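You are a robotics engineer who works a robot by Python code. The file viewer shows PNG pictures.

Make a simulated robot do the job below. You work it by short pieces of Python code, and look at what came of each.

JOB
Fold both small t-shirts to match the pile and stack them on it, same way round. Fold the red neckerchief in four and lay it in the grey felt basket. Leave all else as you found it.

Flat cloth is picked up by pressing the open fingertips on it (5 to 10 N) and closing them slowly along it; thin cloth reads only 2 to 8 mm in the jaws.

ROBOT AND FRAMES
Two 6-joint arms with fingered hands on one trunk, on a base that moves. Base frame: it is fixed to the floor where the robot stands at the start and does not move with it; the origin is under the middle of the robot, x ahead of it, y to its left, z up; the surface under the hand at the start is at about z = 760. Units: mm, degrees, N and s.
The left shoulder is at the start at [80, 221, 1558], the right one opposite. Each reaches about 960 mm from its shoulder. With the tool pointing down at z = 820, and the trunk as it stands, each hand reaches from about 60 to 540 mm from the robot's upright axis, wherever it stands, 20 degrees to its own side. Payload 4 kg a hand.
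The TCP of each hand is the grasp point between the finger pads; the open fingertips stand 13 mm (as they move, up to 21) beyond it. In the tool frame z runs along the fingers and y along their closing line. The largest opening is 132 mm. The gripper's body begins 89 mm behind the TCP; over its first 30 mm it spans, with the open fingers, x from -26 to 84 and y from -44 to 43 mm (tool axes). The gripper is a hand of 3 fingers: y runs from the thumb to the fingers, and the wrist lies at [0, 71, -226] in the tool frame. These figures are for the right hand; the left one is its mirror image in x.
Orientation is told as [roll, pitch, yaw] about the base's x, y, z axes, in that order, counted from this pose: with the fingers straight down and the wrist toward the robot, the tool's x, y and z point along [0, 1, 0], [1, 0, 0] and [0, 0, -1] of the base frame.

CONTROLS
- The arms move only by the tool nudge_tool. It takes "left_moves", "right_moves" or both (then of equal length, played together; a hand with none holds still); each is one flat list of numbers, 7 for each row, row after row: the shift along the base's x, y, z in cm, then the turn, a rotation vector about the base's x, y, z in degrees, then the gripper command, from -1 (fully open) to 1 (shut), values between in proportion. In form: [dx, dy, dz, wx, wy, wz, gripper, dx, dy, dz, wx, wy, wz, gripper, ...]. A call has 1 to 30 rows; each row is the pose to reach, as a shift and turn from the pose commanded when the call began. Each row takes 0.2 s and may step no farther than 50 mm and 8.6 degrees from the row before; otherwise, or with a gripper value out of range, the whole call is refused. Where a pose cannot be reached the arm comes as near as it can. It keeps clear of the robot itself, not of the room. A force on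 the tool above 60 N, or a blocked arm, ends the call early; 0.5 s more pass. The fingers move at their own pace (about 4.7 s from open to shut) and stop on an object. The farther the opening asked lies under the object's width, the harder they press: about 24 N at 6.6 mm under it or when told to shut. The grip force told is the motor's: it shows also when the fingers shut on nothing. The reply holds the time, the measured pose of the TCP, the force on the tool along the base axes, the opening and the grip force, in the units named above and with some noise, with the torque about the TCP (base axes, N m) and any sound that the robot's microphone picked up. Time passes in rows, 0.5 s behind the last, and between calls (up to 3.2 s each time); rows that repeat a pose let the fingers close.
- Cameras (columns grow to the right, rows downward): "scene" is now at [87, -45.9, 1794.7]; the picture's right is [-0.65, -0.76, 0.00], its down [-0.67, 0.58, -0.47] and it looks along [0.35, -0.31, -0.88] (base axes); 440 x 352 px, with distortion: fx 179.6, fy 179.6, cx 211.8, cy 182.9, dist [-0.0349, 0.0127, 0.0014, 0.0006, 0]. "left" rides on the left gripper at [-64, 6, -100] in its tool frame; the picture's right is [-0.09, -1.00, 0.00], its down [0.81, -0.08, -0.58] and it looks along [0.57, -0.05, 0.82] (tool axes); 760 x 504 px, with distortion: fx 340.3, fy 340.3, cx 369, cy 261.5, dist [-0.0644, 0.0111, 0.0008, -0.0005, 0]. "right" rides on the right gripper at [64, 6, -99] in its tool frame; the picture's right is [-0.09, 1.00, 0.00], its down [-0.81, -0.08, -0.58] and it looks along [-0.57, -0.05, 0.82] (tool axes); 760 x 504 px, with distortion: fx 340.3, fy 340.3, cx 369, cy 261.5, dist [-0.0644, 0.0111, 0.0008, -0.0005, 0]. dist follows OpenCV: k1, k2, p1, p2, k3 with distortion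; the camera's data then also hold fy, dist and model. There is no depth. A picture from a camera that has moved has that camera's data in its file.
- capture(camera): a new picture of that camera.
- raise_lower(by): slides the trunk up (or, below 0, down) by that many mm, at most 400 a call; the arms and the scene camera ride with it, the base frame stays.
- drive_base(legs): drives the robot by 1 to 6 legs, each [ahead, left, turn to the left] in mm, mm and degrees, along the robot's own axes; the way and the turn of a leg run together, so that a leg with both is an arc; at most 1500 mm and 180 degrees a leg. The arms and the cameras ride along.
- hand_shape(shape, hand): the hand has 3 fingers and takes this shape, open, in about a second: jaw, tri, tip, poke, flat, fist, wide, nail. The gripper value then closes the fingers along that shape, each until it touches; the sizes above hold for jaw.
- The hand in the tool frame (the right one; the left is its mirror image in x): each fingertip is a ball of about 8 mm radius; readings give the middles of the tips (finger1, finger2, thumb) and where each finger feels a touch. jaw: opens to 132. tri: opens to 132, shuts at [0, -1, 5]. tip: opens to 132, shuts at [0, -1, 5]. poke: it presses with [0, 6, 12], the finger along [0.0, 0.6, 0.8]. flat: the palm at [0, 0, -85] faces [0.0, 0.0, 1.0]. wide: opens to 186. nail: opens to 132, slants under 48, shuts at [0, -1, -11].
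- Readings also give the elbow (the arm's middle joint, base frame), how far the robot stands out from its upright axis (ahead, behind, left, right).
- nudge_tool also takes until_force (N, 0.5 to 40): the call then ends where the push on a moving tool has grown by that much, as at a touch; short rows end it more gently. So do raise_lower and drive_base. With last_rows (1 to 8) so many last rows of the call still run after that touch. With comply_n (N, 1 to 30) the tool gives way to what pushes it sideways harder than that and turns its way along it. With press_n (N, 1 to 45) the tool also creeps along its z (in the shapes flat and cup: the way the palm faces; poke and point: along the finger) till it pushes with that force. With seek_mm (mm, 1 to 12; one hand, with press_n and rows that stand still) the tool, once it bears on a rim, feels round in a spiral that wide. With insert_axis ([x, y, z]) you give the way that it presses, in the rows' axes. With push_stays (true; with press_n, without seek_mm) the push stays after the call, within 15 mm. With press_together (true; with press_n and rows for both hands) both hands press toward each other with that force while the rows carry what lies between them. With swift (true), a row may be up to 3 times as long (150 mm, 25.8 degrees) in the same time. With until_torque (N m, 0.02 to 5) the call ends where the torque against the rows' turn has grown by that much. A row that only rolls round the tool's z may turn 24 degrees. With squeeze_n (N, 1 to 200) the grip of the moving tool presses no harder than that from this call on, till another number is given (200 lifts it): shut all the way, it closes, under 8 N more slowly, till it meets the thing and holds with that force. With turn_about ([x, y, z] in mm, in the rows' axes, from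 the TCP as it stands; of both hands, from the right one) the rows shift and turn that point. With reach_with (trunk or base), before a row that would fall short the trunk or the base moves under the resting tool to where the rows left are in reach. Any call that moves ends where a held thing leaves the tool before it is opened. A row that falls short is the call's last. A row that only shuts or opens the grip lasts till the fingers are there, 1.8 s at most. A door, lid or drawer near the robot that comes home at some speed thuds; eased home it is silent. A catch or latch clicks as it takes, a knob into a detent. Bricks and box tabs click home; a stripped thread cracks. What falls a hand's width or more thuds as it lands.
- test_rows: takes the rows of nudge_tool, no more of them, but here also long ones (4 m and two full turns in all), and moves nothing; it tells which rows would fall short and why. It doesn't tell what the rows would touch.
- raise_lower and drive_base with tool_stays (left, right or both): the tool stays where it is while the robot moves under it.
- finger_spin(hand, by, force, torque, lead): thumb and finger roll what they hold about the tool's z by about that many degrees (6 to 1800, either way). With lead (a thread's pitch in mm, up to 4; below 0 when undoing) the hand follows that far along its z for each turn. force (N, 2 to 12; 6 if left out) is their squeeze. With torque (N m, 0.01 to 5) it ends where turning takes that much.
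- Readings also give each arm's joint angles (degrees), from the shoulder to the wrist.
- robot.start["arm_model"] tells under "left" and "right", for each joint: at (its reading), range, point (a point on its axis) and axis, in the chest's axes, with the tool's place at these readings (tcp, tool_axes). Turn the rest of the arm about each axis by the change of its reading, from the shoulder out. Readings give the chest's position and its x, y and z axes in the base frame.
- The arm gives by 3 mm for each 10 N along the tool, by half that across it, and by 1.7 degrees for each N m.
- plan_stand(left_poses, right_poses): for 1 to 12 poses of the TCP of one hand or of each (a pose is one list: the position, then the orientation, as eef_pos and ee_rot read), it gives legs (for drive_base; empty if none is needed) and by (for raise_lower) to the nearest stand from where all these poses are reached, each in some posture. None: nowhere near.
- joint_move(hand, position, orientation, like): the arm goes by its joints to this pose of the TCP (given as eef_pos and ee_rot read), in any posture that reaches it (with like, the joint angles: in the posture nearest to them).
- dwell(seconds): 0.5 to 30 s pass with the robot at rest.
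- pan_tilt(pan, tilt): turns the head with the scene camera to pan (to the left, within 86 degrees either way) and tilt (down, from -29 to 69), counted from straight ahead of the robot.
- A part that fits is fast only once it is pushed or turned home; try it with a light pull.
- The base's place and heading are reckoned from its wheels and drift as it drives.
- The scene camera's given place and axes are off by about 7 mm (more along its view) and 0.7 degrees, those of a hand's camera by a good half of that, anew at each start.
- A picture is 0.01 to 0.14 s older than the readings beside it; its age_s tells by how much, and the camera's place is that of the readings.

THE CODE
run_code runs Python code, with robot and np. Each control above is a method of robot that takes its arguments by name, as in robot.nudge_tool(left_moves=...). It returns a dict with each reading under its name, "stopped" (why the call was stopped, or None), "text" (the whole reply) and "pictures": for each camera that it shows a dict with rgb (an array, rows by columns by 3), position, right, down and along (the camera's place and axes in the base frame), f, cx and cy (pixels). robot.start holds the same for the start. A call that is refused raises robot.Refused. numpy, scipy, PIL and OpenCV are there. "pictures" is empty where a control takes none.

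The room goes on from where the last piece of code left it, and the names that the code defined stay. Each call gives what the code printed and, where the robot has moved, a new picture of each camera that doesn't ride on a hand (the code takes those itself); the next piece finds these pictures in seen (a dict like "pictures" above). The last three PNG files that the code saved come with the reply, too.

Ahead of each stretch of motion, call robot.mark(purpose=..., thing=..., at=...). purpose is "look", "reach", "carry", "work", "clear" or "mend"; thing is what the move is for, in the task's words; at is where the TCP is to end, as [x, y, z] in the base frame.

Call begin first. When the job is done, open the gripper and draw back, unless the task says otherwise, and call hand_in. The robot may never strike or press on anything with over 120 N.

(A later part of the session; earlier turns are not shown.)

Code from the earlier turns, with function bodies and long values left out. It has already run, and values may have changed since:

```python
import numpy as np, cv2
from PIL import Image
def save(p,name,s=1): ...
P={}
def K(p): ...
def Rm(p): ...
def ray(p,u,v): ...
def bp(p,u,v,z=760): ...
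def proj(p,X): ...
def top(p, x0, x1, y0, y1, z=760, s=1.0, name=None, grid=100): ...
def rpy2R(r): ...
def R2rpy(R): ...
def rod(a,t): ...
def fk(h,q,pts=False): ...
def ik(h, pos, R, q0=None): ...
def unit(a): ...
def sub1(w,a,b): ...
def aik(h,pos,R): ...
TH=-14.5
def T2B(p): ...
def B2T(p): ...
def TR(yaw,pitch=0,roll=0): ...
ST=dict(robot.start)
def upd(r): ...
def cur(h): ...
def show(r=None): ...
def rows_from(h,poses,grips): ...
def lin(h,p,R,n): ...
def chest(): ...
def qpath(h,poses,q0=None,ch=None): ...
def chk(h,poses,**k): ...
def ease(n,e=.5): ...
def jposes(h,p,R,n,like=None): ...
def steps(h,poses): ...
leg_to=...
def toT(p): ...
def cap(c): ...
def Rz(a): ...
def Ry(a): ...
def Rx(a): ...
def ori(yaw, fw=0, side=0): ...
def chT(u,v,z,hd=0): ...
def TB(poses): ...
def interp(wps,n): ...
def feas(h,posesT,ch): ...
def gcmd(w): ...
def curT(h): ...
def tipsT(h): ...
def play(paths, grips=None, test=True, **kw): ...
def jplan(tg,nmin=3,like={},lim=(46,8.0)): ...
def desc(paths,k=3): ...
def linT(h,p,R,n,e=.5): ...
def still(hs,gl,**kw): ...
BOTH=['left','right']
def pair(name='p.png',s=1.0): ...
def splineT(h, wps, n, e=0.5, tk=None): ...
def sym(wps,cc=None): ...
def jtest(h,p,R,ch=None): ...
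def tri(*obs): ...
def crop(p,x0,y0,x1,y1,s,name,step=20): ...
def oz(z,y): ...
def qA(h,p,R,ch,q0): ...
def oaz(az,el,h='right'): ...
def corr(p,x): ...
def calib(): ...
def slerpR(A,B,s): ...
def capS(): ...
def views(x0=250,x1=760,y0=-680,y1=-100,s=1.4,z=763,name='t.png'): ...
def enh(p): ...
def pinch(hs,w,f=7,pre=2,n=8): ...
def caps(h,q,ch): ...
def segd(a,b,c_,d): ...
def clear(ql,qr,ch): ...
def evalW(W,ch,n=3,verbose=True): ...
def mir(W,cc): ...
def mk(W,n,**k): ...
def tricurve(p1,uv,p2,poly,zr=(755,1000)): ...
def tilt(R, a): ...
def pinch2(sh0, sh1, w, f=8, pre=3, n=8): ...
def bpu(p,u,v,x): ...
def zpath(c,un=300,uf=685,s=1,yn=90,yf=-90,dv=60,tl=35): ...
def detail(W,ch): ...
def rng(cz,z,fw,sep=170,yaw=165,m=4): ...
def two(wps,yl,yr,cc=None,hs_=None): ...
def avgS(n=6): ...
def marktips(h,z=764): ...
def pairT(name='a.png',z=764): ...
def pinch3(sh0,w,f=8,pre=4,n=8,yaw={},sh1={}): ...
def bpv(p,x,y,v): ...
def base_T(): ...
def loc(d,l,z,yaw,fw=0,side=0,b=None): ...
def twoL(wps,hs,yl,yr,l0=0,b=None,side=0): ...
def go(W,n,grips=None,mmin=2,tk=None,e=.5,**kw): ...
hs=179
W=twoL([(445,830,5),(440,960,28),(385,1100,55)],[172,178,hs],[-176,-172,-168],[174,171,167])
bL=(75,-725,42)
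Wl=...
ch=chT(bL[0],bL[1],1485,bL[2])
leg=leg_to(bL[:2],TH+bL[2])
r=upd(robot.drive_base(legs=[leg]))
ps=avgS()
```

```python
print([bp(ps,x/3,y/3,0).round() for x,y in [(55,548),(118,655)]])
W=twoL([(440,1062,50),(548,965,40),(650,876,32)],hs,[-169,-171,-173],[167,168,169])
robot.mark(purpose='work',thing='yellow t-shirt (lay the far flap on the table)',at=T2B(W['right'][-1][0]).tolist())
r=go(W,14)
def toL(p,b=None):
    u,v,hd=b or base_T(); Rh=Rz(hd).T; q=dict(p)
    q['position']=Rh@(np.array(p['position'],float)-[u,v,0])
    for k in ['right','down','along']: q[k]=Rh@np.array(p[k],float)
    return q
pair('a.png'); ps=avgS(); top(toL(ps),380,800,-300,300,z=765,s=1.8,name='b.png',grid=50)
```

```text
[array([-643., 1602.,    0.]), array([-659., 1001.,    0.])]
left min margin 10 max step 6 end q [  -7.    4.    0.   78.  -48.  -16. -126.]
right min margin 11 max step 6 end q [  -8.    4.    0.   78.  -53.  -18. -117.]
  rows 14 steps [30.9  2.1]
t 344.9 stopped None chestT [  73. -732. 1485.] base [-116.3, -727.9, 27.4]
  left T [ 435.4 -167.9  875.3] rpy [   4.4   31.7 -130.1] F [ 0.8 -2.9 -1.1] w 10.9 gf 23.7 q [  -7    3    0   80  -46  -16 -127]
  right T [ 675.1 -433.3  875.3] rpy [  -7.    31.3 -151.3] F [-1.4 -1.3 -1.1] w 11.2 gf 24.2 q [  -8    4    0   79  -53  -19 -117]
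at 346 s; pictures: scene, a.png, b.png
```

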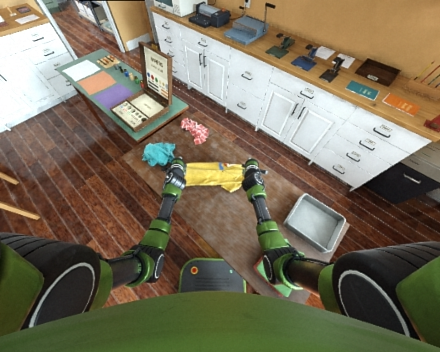

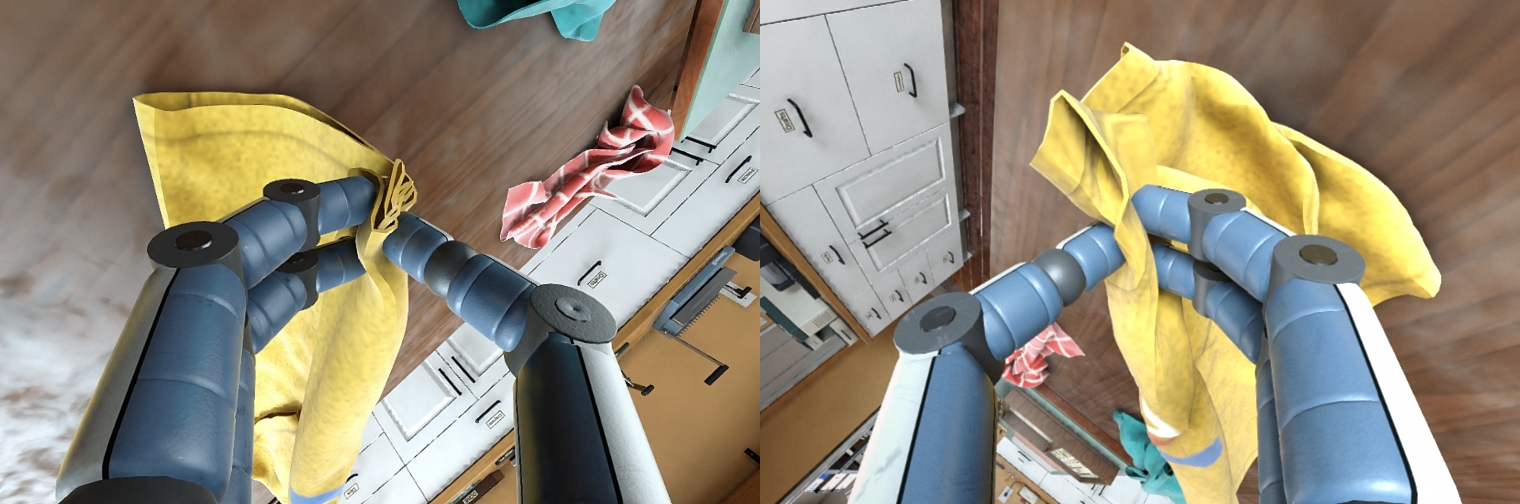

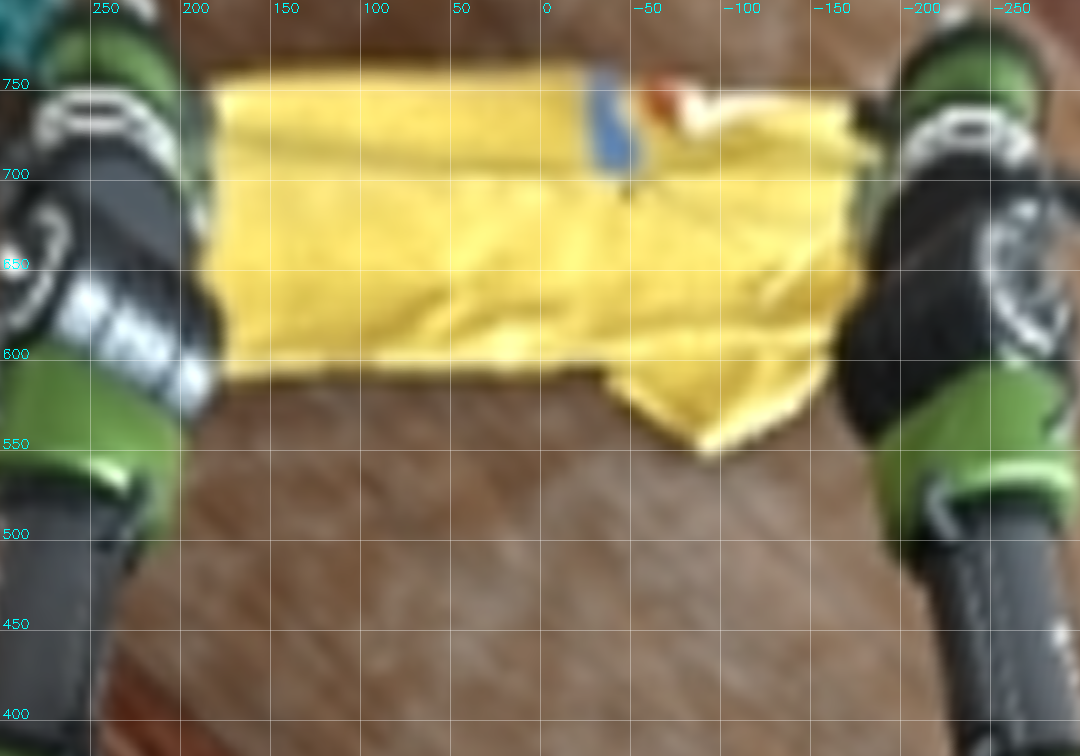

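```python
W=twoL([(622,842,28),(588,808,22),(552,784,15)],hs,[-174,-175,-176],[170,171,172])
robot.mark(purpose='work',thing='yellow t-shirt (lay the middle panel over the flap)',at=T2B(W['right'][-1][0]).tolist())
r=go(W,9)
pair('a.png'); ps=avgS(); top(toL(ps),380,800,-300,300,z=772,s=1.8,name='b.png',grid=50)
```

```text
left min margin 22 max step 4 end q [  -7.   -2.    0.   77.  -24.  -22. -150.]
right min margin 32 max step 4 end q [  -9.   -1.    0.   76.  -31.  -24. -140.]
  rows 9 steps [19.   2.5]
t 347.9 stopped None chestT [  72. -733. 1485.] base [-116.3, -727.9, 27.4]
  left T [ 360.9 -232.8  784.6] rpy [   0.8   15.  -134.1] F [ 1.3 -1.6 -0.3] w 10.9 gf 24.0 q [  -8   -2    0   77  -24  -22 -150]
  right T [ 599.3 -498.7  784. ] rpy [  -2.3   15.  -146.3] F [-0.  -0.2 -0.2] w 11.2 gf 23.9 q [  -9   -2    0   77  -31  -24 -140]
at 349 s; pictures: scene, a.png, b.png
```

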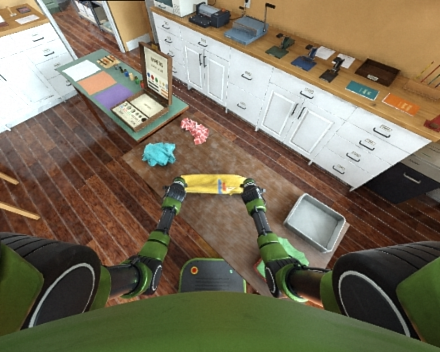

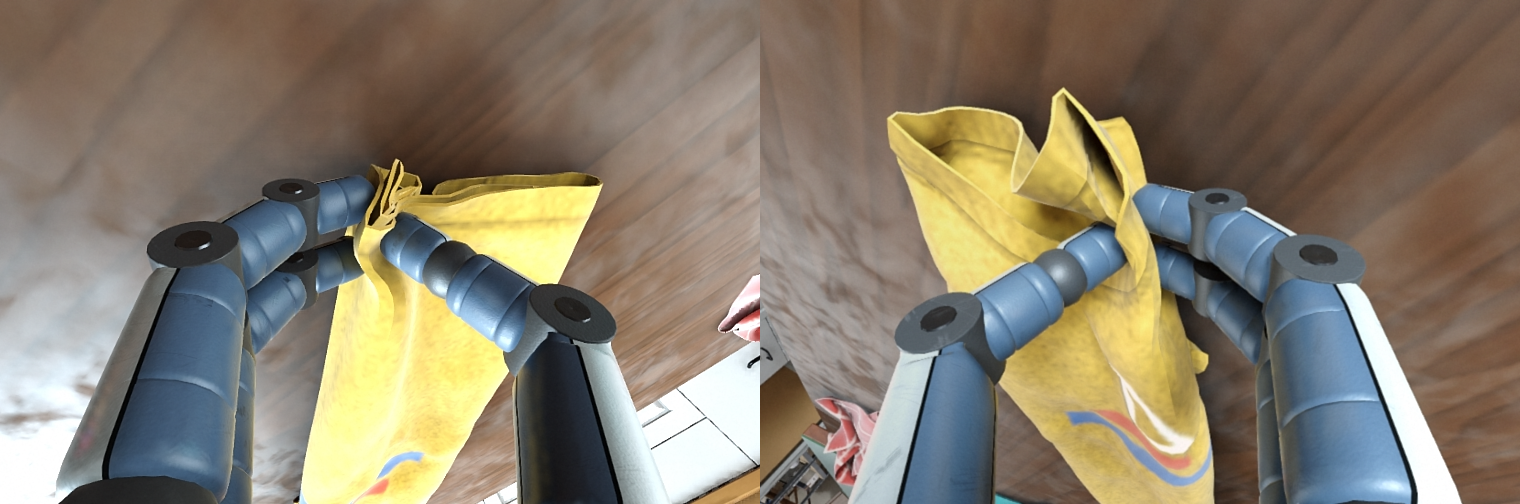

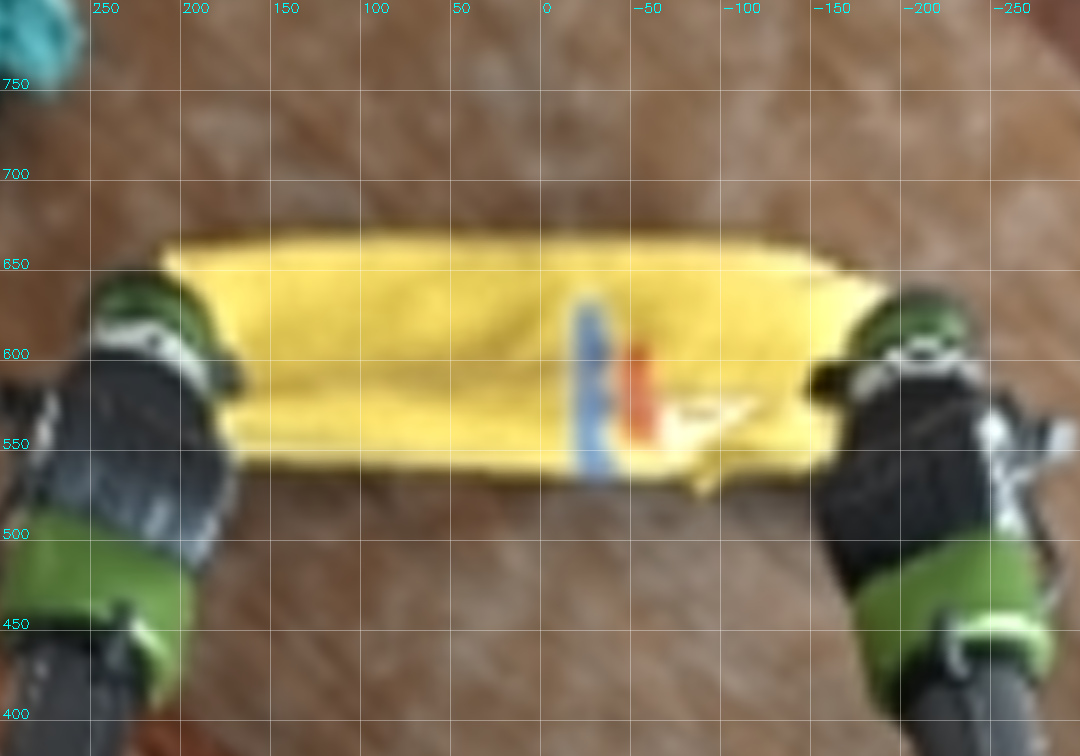

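```python
robot.mark(purpose='clear',thing='yellow t-shirt (let the edge unroll)',at=T2B(loc(505,-hs,830,0)[0]).tolist())
W=twoL([(548,784,13),(543,784,11),(537,784,9),(532,785,7),(524,789,6),(515,805,6),(505,835,6)],hs,-176,172)
paths={h:TB(W[h]) for h in W}
r=play(paths,{h:[gcmd(x) for x in [20,28,36,44,44,44,44]] for h in BOTH}); show(r)
pair('a.png'); ps=avgS(); 
def viewsL(d0,d1,l0,l1,s,z,name='t2.png'):
    Image.fromarray(np.hstack([top(toL(P[h]),d0,d1,l0,l1,z=z,s=s,grid=50) for h in BOTH])).save(name)
viewsL(430,730,-260,260,1.5,772)
```

```text
t 351.2 stopped None chestT [  72. -733. 1485.] base [-116.3, -727.9, 27.4]
  left T [ 326.5 -262.5  835. ] rpy [   0.4    6.  -134.1] F [ 0.3 -0.7 -1.1] w 44.2 gf 0.0 q [  -8   -7    0   94  -12  -42 -162]
  right T [ 565.  -531.1  835.1] rpy [  -0.6    5.8 -146. ] F [ 0.1 -0.8 -0.4] w 43.9 gf 0.1 q [  -9   -6    0   94  -17  -44 -155]
at 351 s; pictures: scene, a.png, t2.png
```

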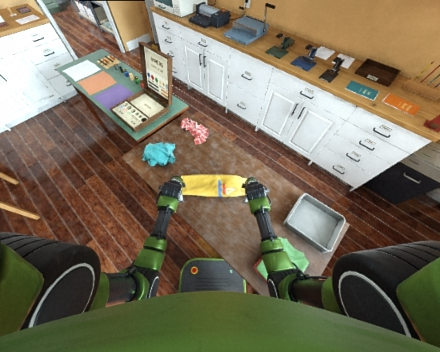

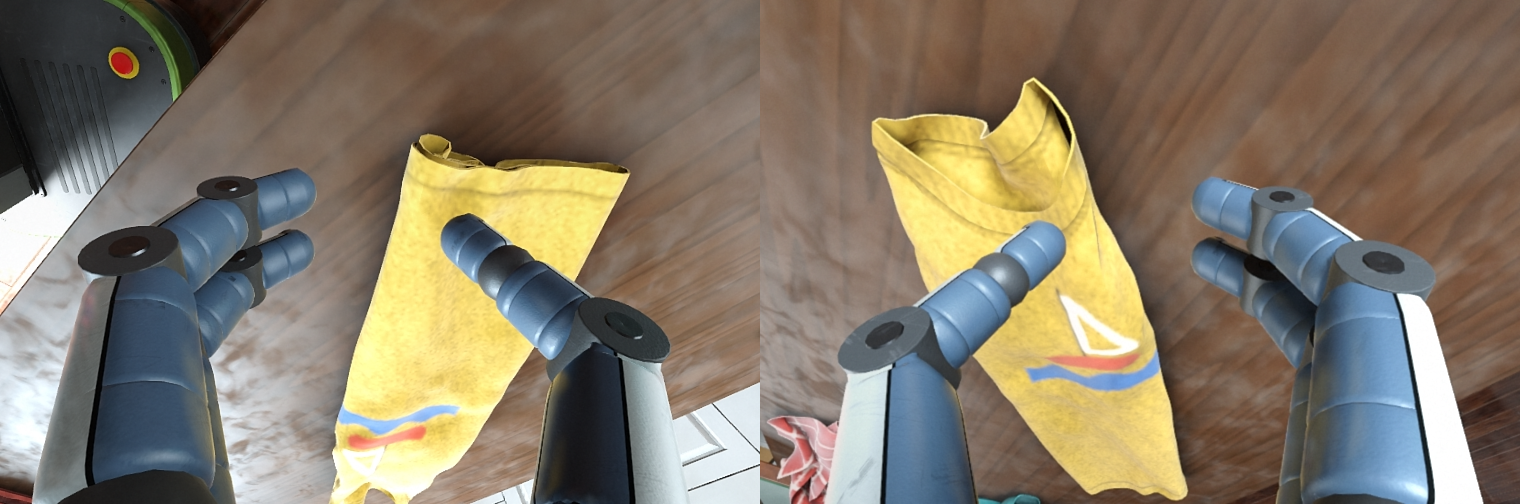

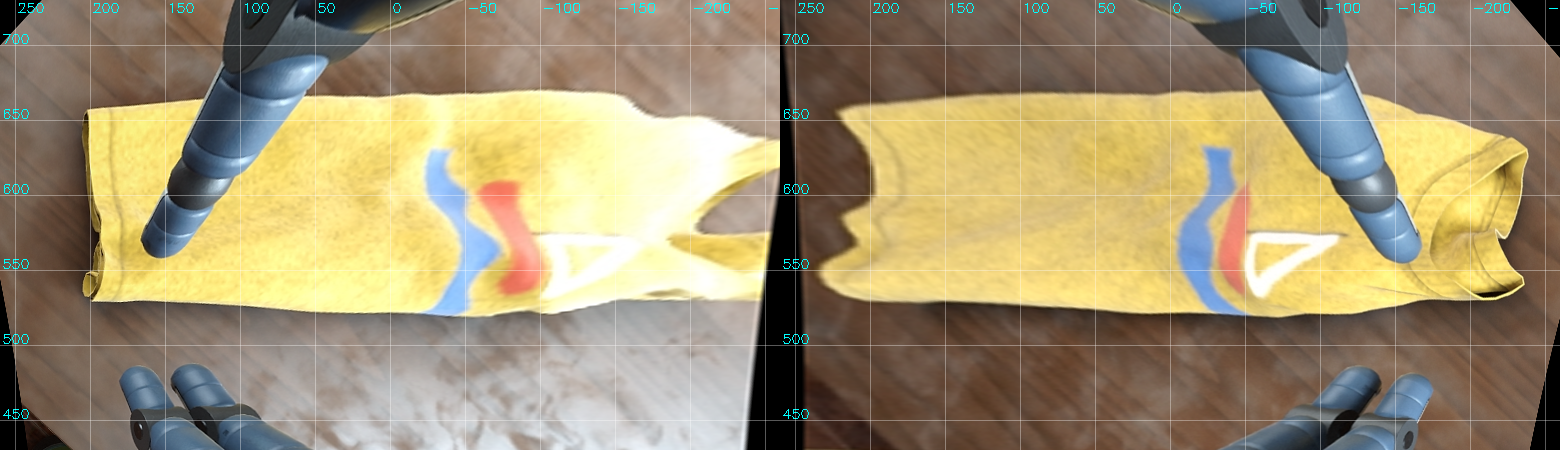

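```python
crop(P['left'],380,110,660,260,5,'a.png'); crop(P['right'],90,50,440,330,4,'b.png')
pl,pr=toL(P['left']),toL(P['right'])
print('sail top',tri((pl,352,470),(pr,303,295)), 'blue far',tri((pl,458,409),(pr,270,373)))
print('hull ends',tri((pl,423,432),(pr,294,362)),tri((pl,350,442),(pr,378,360)))
print('hem near',tri((pl,413,143),(pr,425,496)),'hem far',tri((pl,628,170),(pr,330,495)))
```

```text
sail top (array([ 551.8, -126.8,  786.5]), [9.5, 9.5]) blue far (array([630.8, -31.9, 771. ]), [0.4, 0.4])
hull ends (array([599.1, -53.9, 779.8]), [1.8, 1.8]) (array([531.8, -58.6, 785.8]), [0.6, 0.6])
hem near (array([530.6, 201.3, 778.2]), [2.1, 2.1]) hem far (array([649.8, 204.8, 778. ]), [0.8, 0.8])
at 351 s; pictures: a.png, b.png
```

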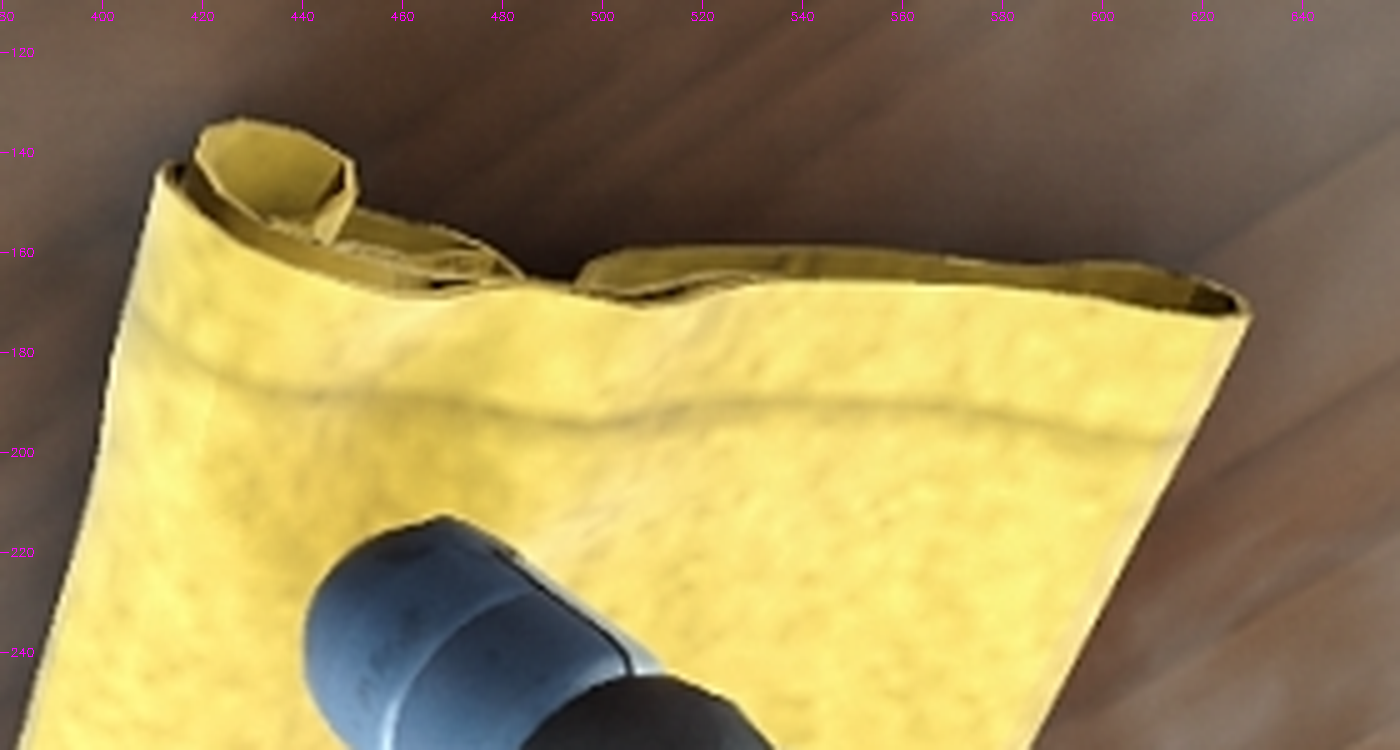

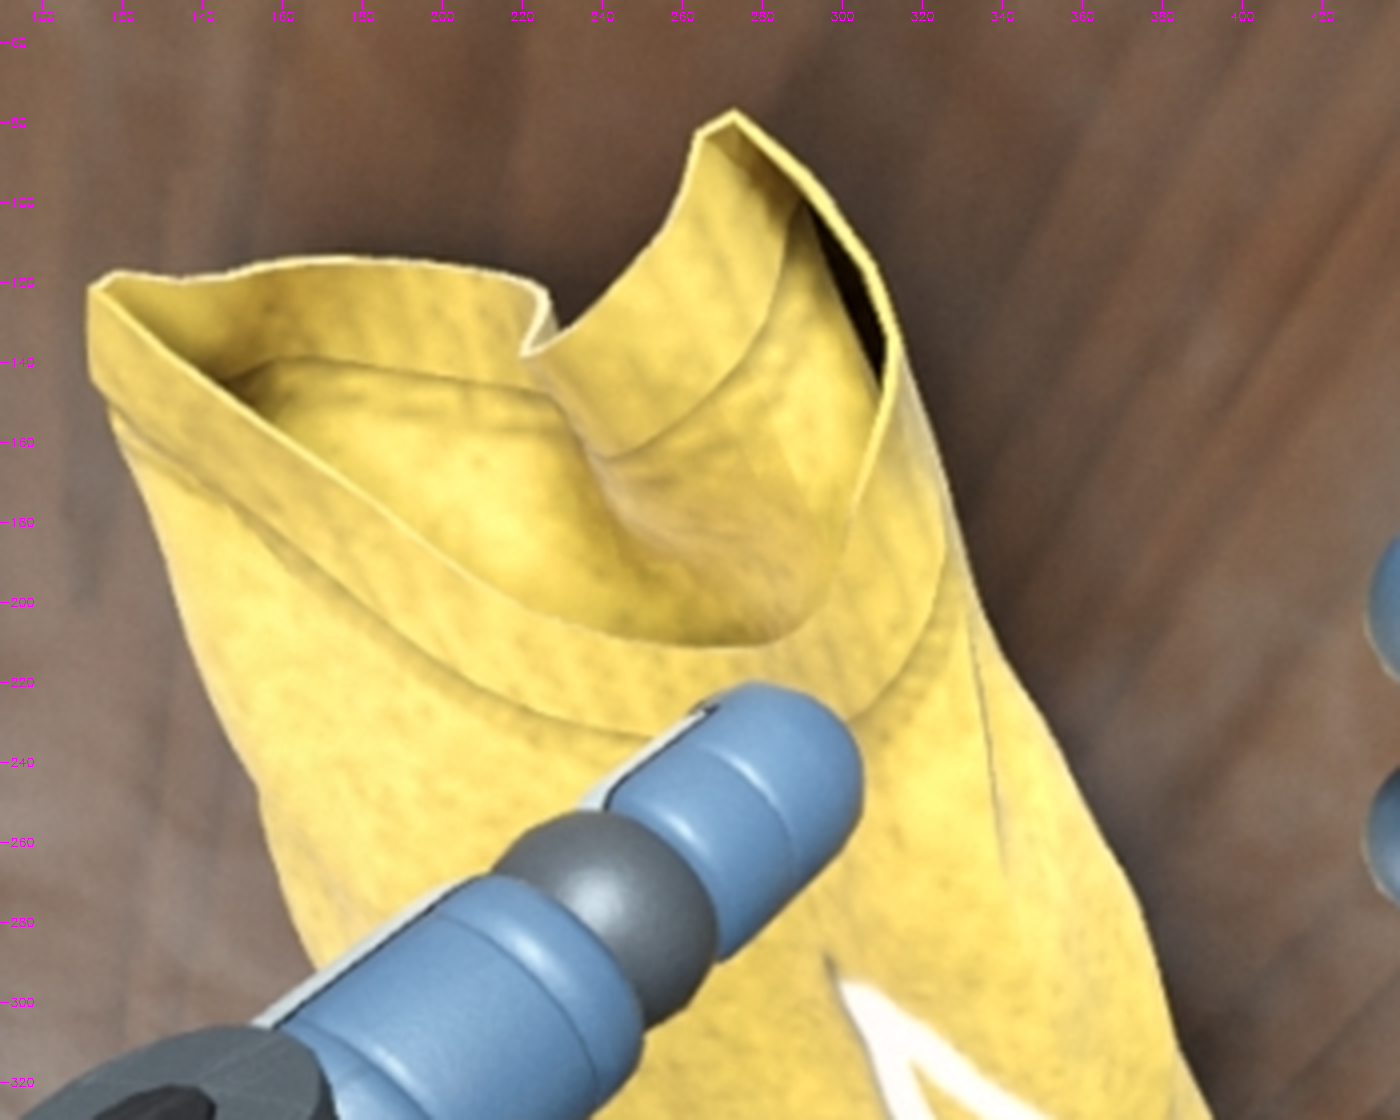

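```python
robot.mark(purpose='mend',thing='yellow t-shirt (take the strip up to open the rolled side)',at=T2B(loc(607,-138,777,0)[0]).tolist())
def locT(d,l,z,yaw,tl=1.5):
    p,R=loc(d,l,z,yaw); return p,tilt(R,tl)
W={'left':[loc(580,177,830,-177,2),locT(603,176,790,-178)],'right':[loc(580,-150,830,173,2),locT(607,-138,792,174)]}
print([qA(h,W[h][-1][0]-[0,0,25],W[h][-1][1],chest(),None) for h in W])
r=go(W,7)
pinch3({'left':[0,0,0],'right':[0,0,0]},44,f=8,pre=5)
pair('a.png')
```

```text
[(array([  -5.5571826 ,   17.82759193,    0.        ,   53.05996404,
         -9.00624623,  -33.05588773, -166.32179198]), np.float64(5.678208019262797)), (array([ -11.20203049,   20.36433804,    0.        ,   49.55293678,
        -18.75990282,  -34.16904351, -150.85877227]), np.float64(21.141227727318125))]
left min margin 4 max step 7 end q [  -6.   16.    0.   61.   -8.  -38. -168.]
right min margin 17 max step 7 end q [ -11.   18.    0.   58.  -16.  -40. -154.]
  rows 7 steps [22.1  1.4]
t 353.2 stopped None chestT [  73. -732. 1485.] base [-116.3, -727.9, 27.4]
  left T [ 400.4 -200.2  790. ] rpy [   0.    -1.6 -135.8] F [0.4 0.2 1. ] w 44.2 gf 0.0 q [  -6   15    0   62   -8  -39 -167]
  right T [ 613.5 -431.   792.4] rpy [   0.2   -1.2 -144.1] F [ 0.3  0.3 -0.5] w 43.9 gf 0.0 q [ -12   17    0   60  -17  -40 -153]
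t 358.8 stopped None chestT [  71. -733. 1485.] base [-116.3, -727.9, 27.4]
  left T [ 401.2 -199.4  774. ] rpy [   0.    -1.4 -135.8] F [0.4 0.2 7.1] w 14.2 gf 23.4 q [  -6   16    0   57   -9  -35 -166]
  right T [ 612.8 -430.7  777.6] rpy [ 1.000e-01 -1.700e+00 -1.441e+02] F [-1.3 -1.5  7.5] w 16.8 gf 23.5 q [ -12   19    0   54  -18  -37 -152]
left [[-12.5, 11.1, 3.7], [12.4, 11.4, 3.2], [0.3, -9.5, 1.1]]
right [[12.5, 11.1, 2.1], [-11.5, 12.7, 3.1], [0.0, -12.1, 1.1]]
at 359 s; pictures: scene, a.png
```

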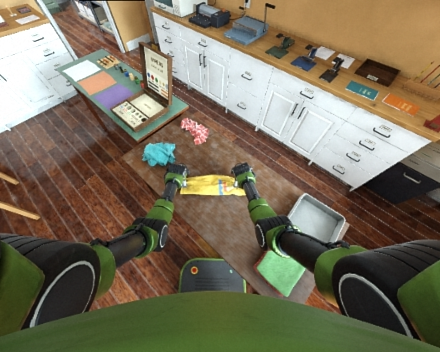

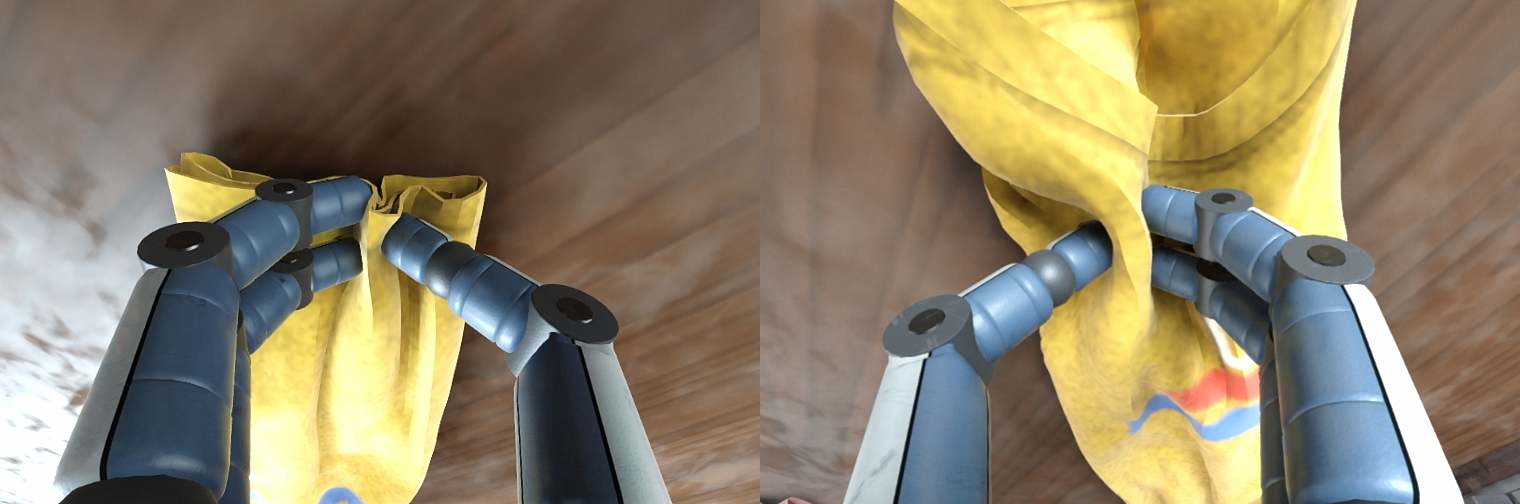

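```python
hs=157
W=twoL([(570,860,8),(480,990,32),(385,1092,55)],hs,[-175,-171,-168],[173,170,167],l0=10)
robot.mark(purpose='mend',thing='yellow t-shirt (let the rolled side fall open)',at=T2B(W['right'][-1][0]).tolist())
r=go(W,14)
pair('a.png'); ps=avgS(); crop(ps,130,140,300,280,6,'s.png')
```

```text
left min margin 7 max step 13 end q [-39. -45.   0. 136. -94. -47. -79.]
right min margin 12 max step 11 end q [-47. -42.   0. 135. -92. -55. -81.]
  rows 14 steps [33.9  5.5]
t 362.9 stopped None chestT [  70. -735. 1485.] base [-116.3, -727.9, 27.4]
  left T [ 243.9 -353.4 1089. ] rpy [  16.4   53.1 -118. ] F [ 0.1 -1.3 -2.9] w 11.9 gf 23.9 q [-40 -45   0 136 -95 -48 -78]
  right T [ 454.5 -585.7 1088.8] rpy [ -18.3   53.1 -160.2] F [ 1.3 -4.3 -1.5] w 14.2 gf 24.1 q [-48 -42   0 135 -93 -56 -80]
at 363 s; pictures: scene, a.png, s.png
```

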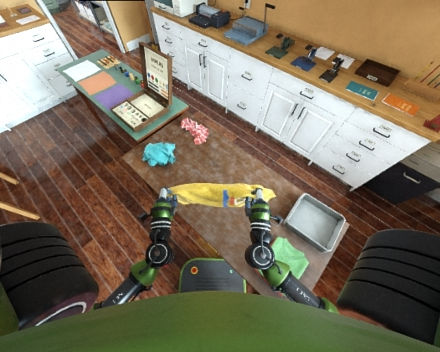

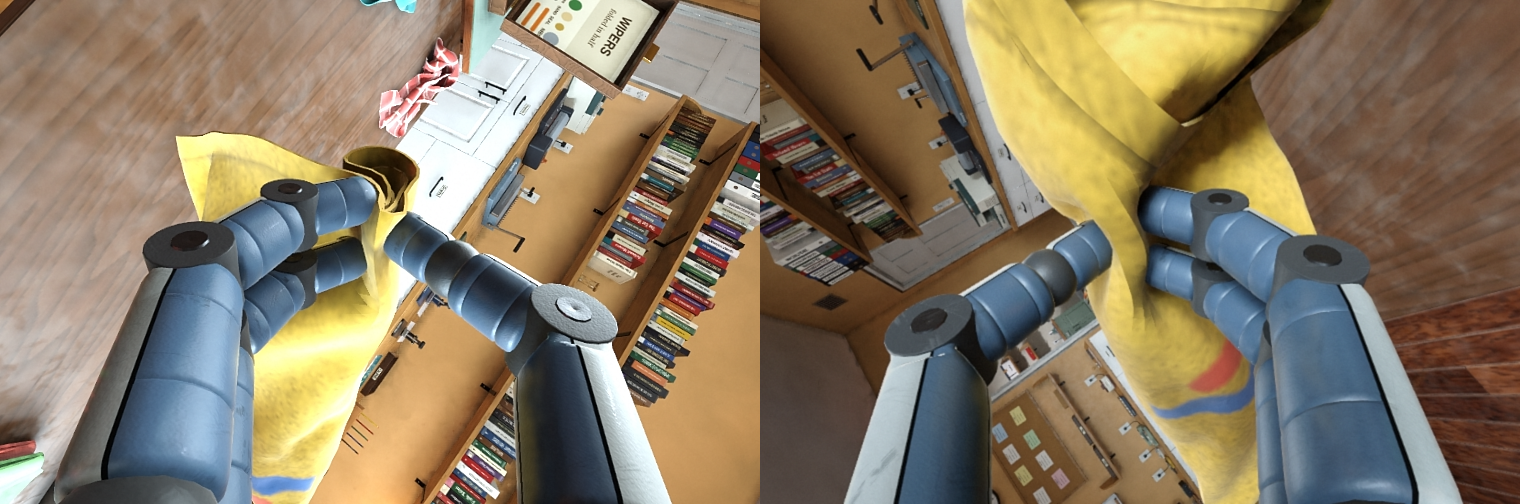

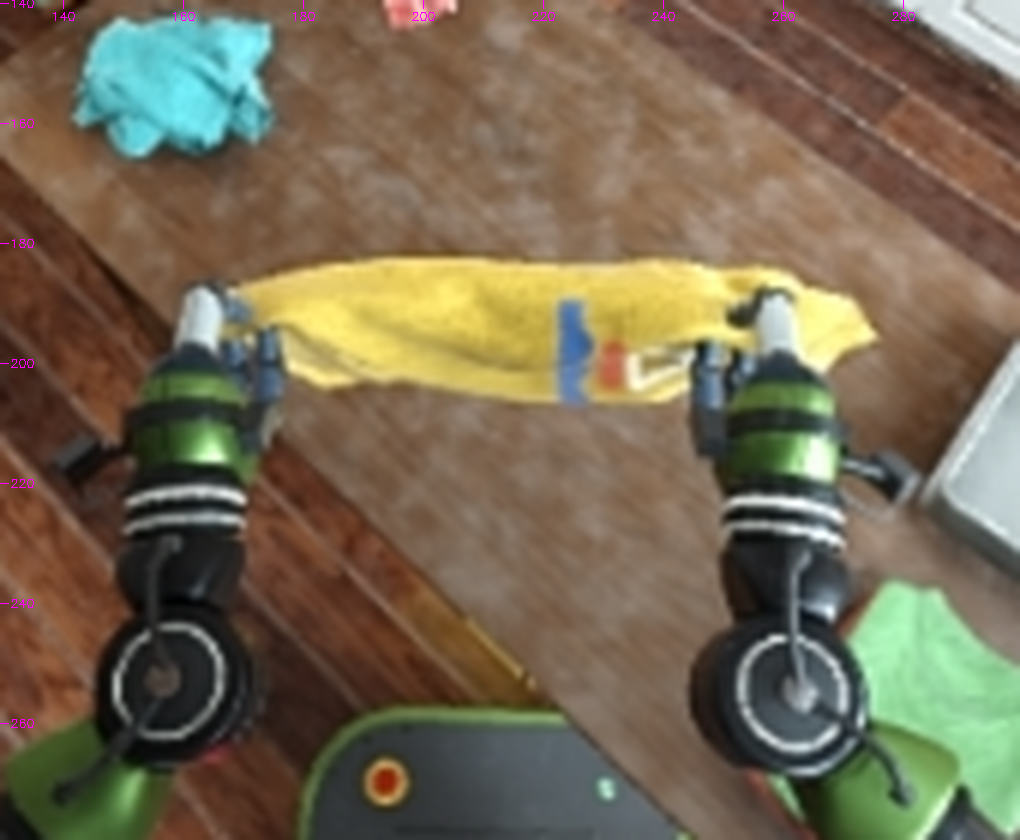

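```python
crop(P['right'],180,0,620,504,2,'a.png'); crop(P['left'],150,110,450,504,2,'b.png')
pl,pr=toL(P['left']),toL(P['right'])
for nm,q in [('sleeve tip if free',[395,-110,795]),('armpit',[395,-35,900]),('hem corner',[395,195,900]),('shoulder end',[395,-185,925])]:
    print(nm,proj(pl,np.array(q,float)).round(),proj(pr,np.array(q,float)).round(),proj(toL(ps),np.array(q,float)).round())
```

```text
sleeve tip if free [104. 306.] [681.  79.] [235. 215.]
armpit [148. 315.] [605. 231.] [222. 208.]
hem corner [125.  20.] [588. 398.] [175. 209.]
shoulder end [171. 418.] [593.   6.] [254. 207.]
at 363 s; pictures: a.png, b.png
```

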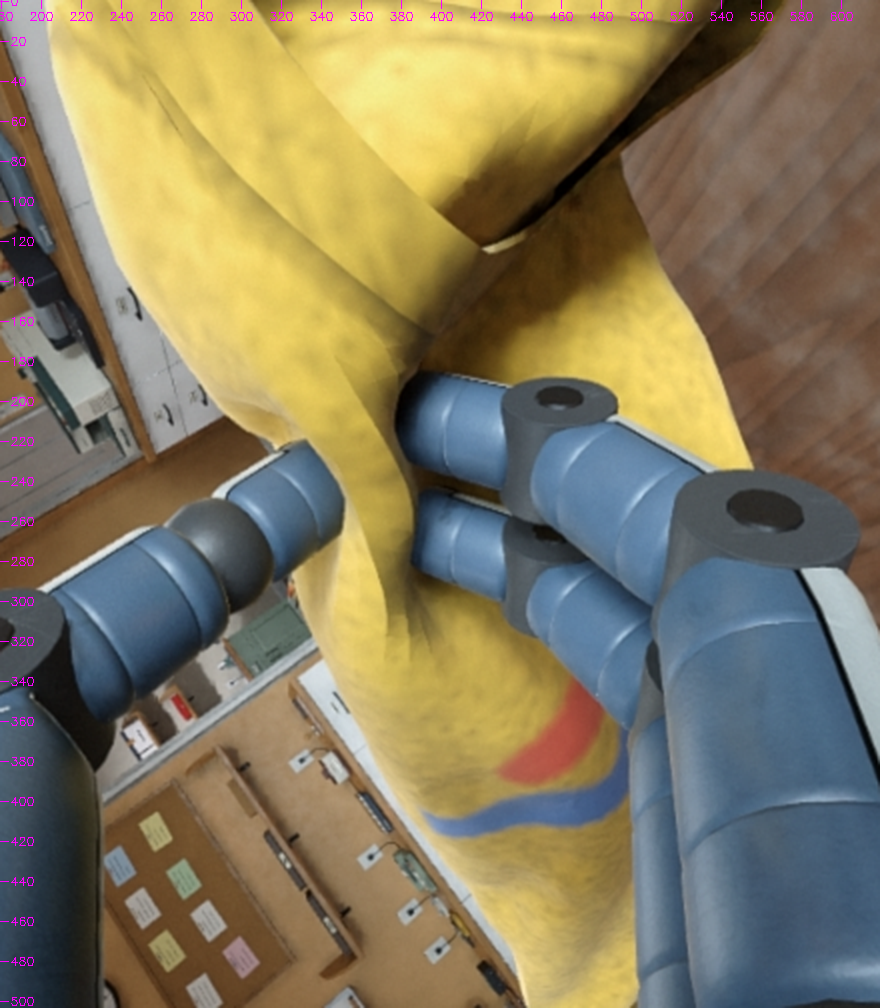

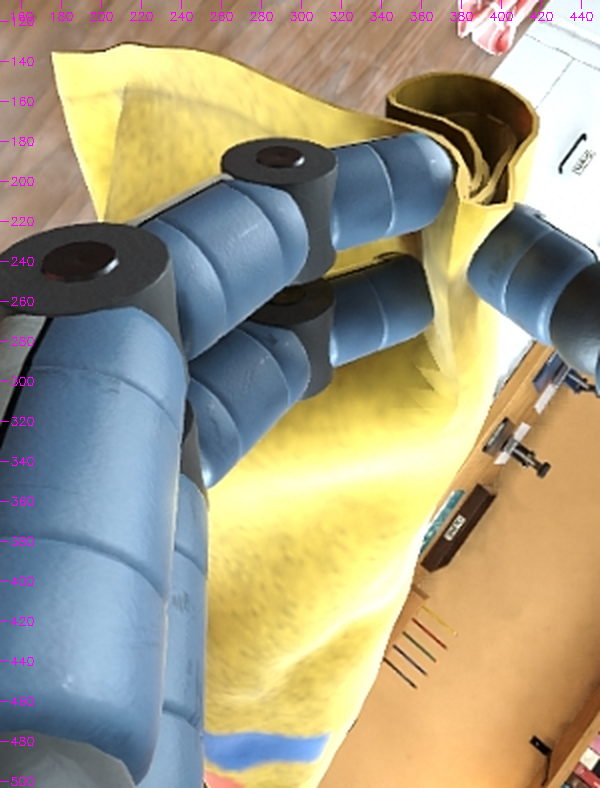

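```python
W=twoL([(450,965,42),(530,865,25),(590,784,3)],hs,[-170,-172,-175],[168,170,172],l0=10)
robot.mark(purpose='mend',thing='yellow t-shirt (set down to shift the right grip)',at=T2B(W['right'][-1][0]).tolist())
r=go(W,13)
paths={'right':TB([loc(590,-147,784,172,3)]*3+[loc(592,-152,800,172,3),loc(596,-165,830,172,2),loc(600,-178,845,172,0)])}
r=play(paths,{'right':[gcmd(x) for x in [24,34,44,44,44,44]]}); show(r)
pair('a.png'); viewsL(420,720,-290,230,1.5,772)
```

```text
left min margin 14 max step 12 end q [  -8.   12.    0.   64.  -15.  -35. -158.]
right min margin 15 max step 10 end q [ -11.   13.    0.   63.  -22.  -36. -148.]
  rows 13 steps [37.9  5.3]
t 367.3 stopped None chestT [  72. -733. 1485.] base [-116.3, -727.9, 27.4]
  left T [ 397.3 -215.4  783.4] rpy [   0.4    3.1 -133.1] F [ 0.8 -0.3  0.9] w 11.6 gf 24.0 q [  -8   10    0   66  -15  -35 -158]
  right T [ 607.6 -448.8  783.5] rpy [  -0.4    3.3 -146.2] F [-0.4 -0.9  1.8] w 13.2 gf 23.8 q [ -12   12    0   64  -22  -36 -147]
t 370.4 stopped None chestT [  73. -732. 1485.] base [-116.3, -727.9, 27.4]
  left T [ 397.7 -215.1  783.7] rpy [   0.3    3.1 -133.1] F [ 0.3 -0.4  0.6] w 11.6 gf 24.1 q [  -8   10    0   66  -15  -35 -158]
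  right T [ 635.  -466.6  845.5] rpy [ 1.000e-01 -4.000e-01 -1.461e+02] F [ 0.  -0.1 -0.5] w 42.9 gf 0.0 q [  -7   12    0   76  -12  -50 -160]
at 370 s; pictures: scene, a.png, t2.png
```

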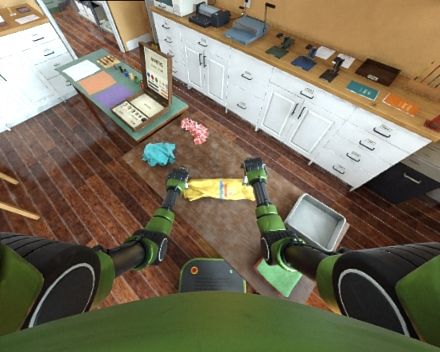

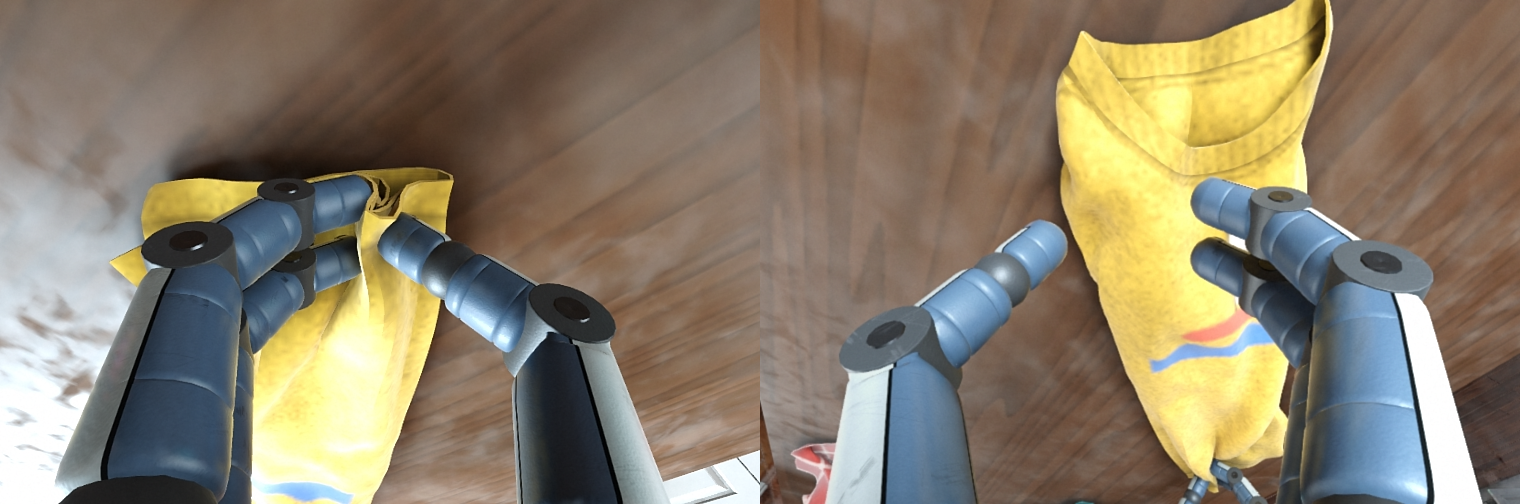

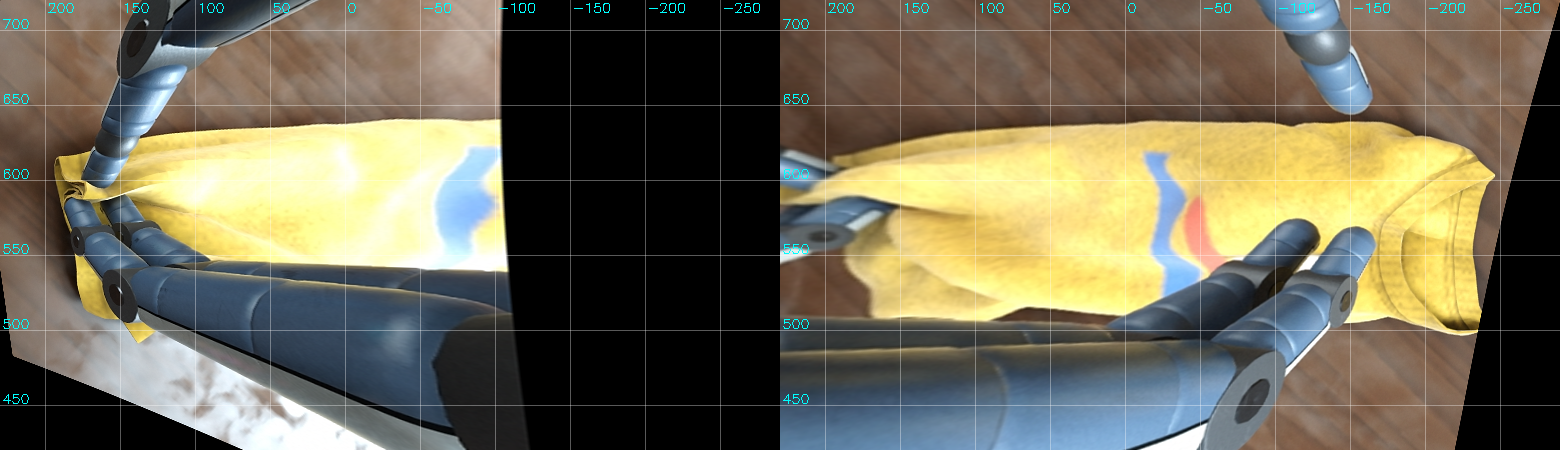

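```python
robot.mark(purpose='mend',thing='yellow t-shirt (far shoulder)',at=T2B(loc(606,-214,777,0)[0]).tolist())
W={'right':[loc(604,-205,820,170,0),locT(605,-214,790,168)]}
r=go(W,5,grips={'right':gcmd(32)})
Image.fromarray(marktips('right',766)).resize((1140,756)).save('a.png')
```

```text
right min margin 11 max step 4 end q [  -3.   16.    0.   60.  -14.  -40. -157.]
  rows 5 steps [15.9  1.2]
t 371.8 stopped None chestT [  73. -732. 1485.] base [-116.3, -727.9, 27.4]
  left T [ 397.9 -215.   783.6] rpy [   0.3    3.1 -133.1] F [ 0.2 -0.1  0.3] w 11.6 gf 24.3 q [  -8   10    0   66  -15  -35 -158]
  right T [ 662.4 -489.4  789.8] rpy [ 1.000e-01 -1.600e+00 -1.499e+02] F [ 0.  -0.1  0.5] w 31.4 gf 0.0 q [  -3   15    0   62  -14  -40 -158]
at 372 s; pictures: scene, a.png
```

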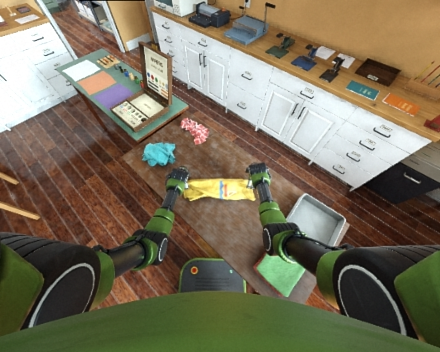

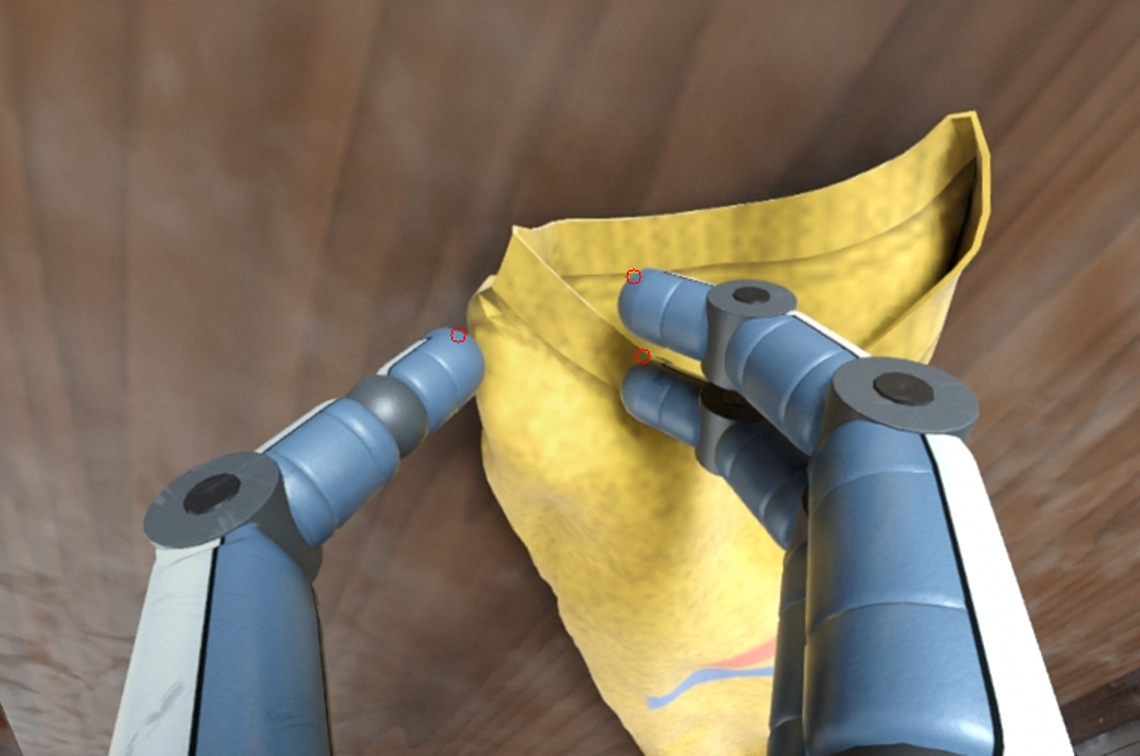

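```python
pinch3({'right':[0,0,0]},32,f=6,pre=5,n=6)
save(cap('right'),'a.png',1.3)
```

```text
t 376.1 stopped None chestT [  72. -733. 1485.] base [-116.3, -727.9, 27.4]
  left T [ 397.5 -215.2  783.8] rpy [   0.3    3.1 -133.1] F [ 0.3 -0.5  0.7] w 11.6 gf 23.7 q [  -8   10    0   66  -15  -35 -158]
  right T [ 661.6 -489.1  773.9] rpy [   0.    -1.6 -149.9] F [-0.9 -1.5  5.9] w 13.2 gf 24.2 q [  -3   17    0   57  -15  -37 -156]
right [[12.9, 10.2, 3.0], [-12.6, 10.0, 2.6], [-0.8, -8.8, 0.4]]
at 376 s; pictures: scene, a.png
```

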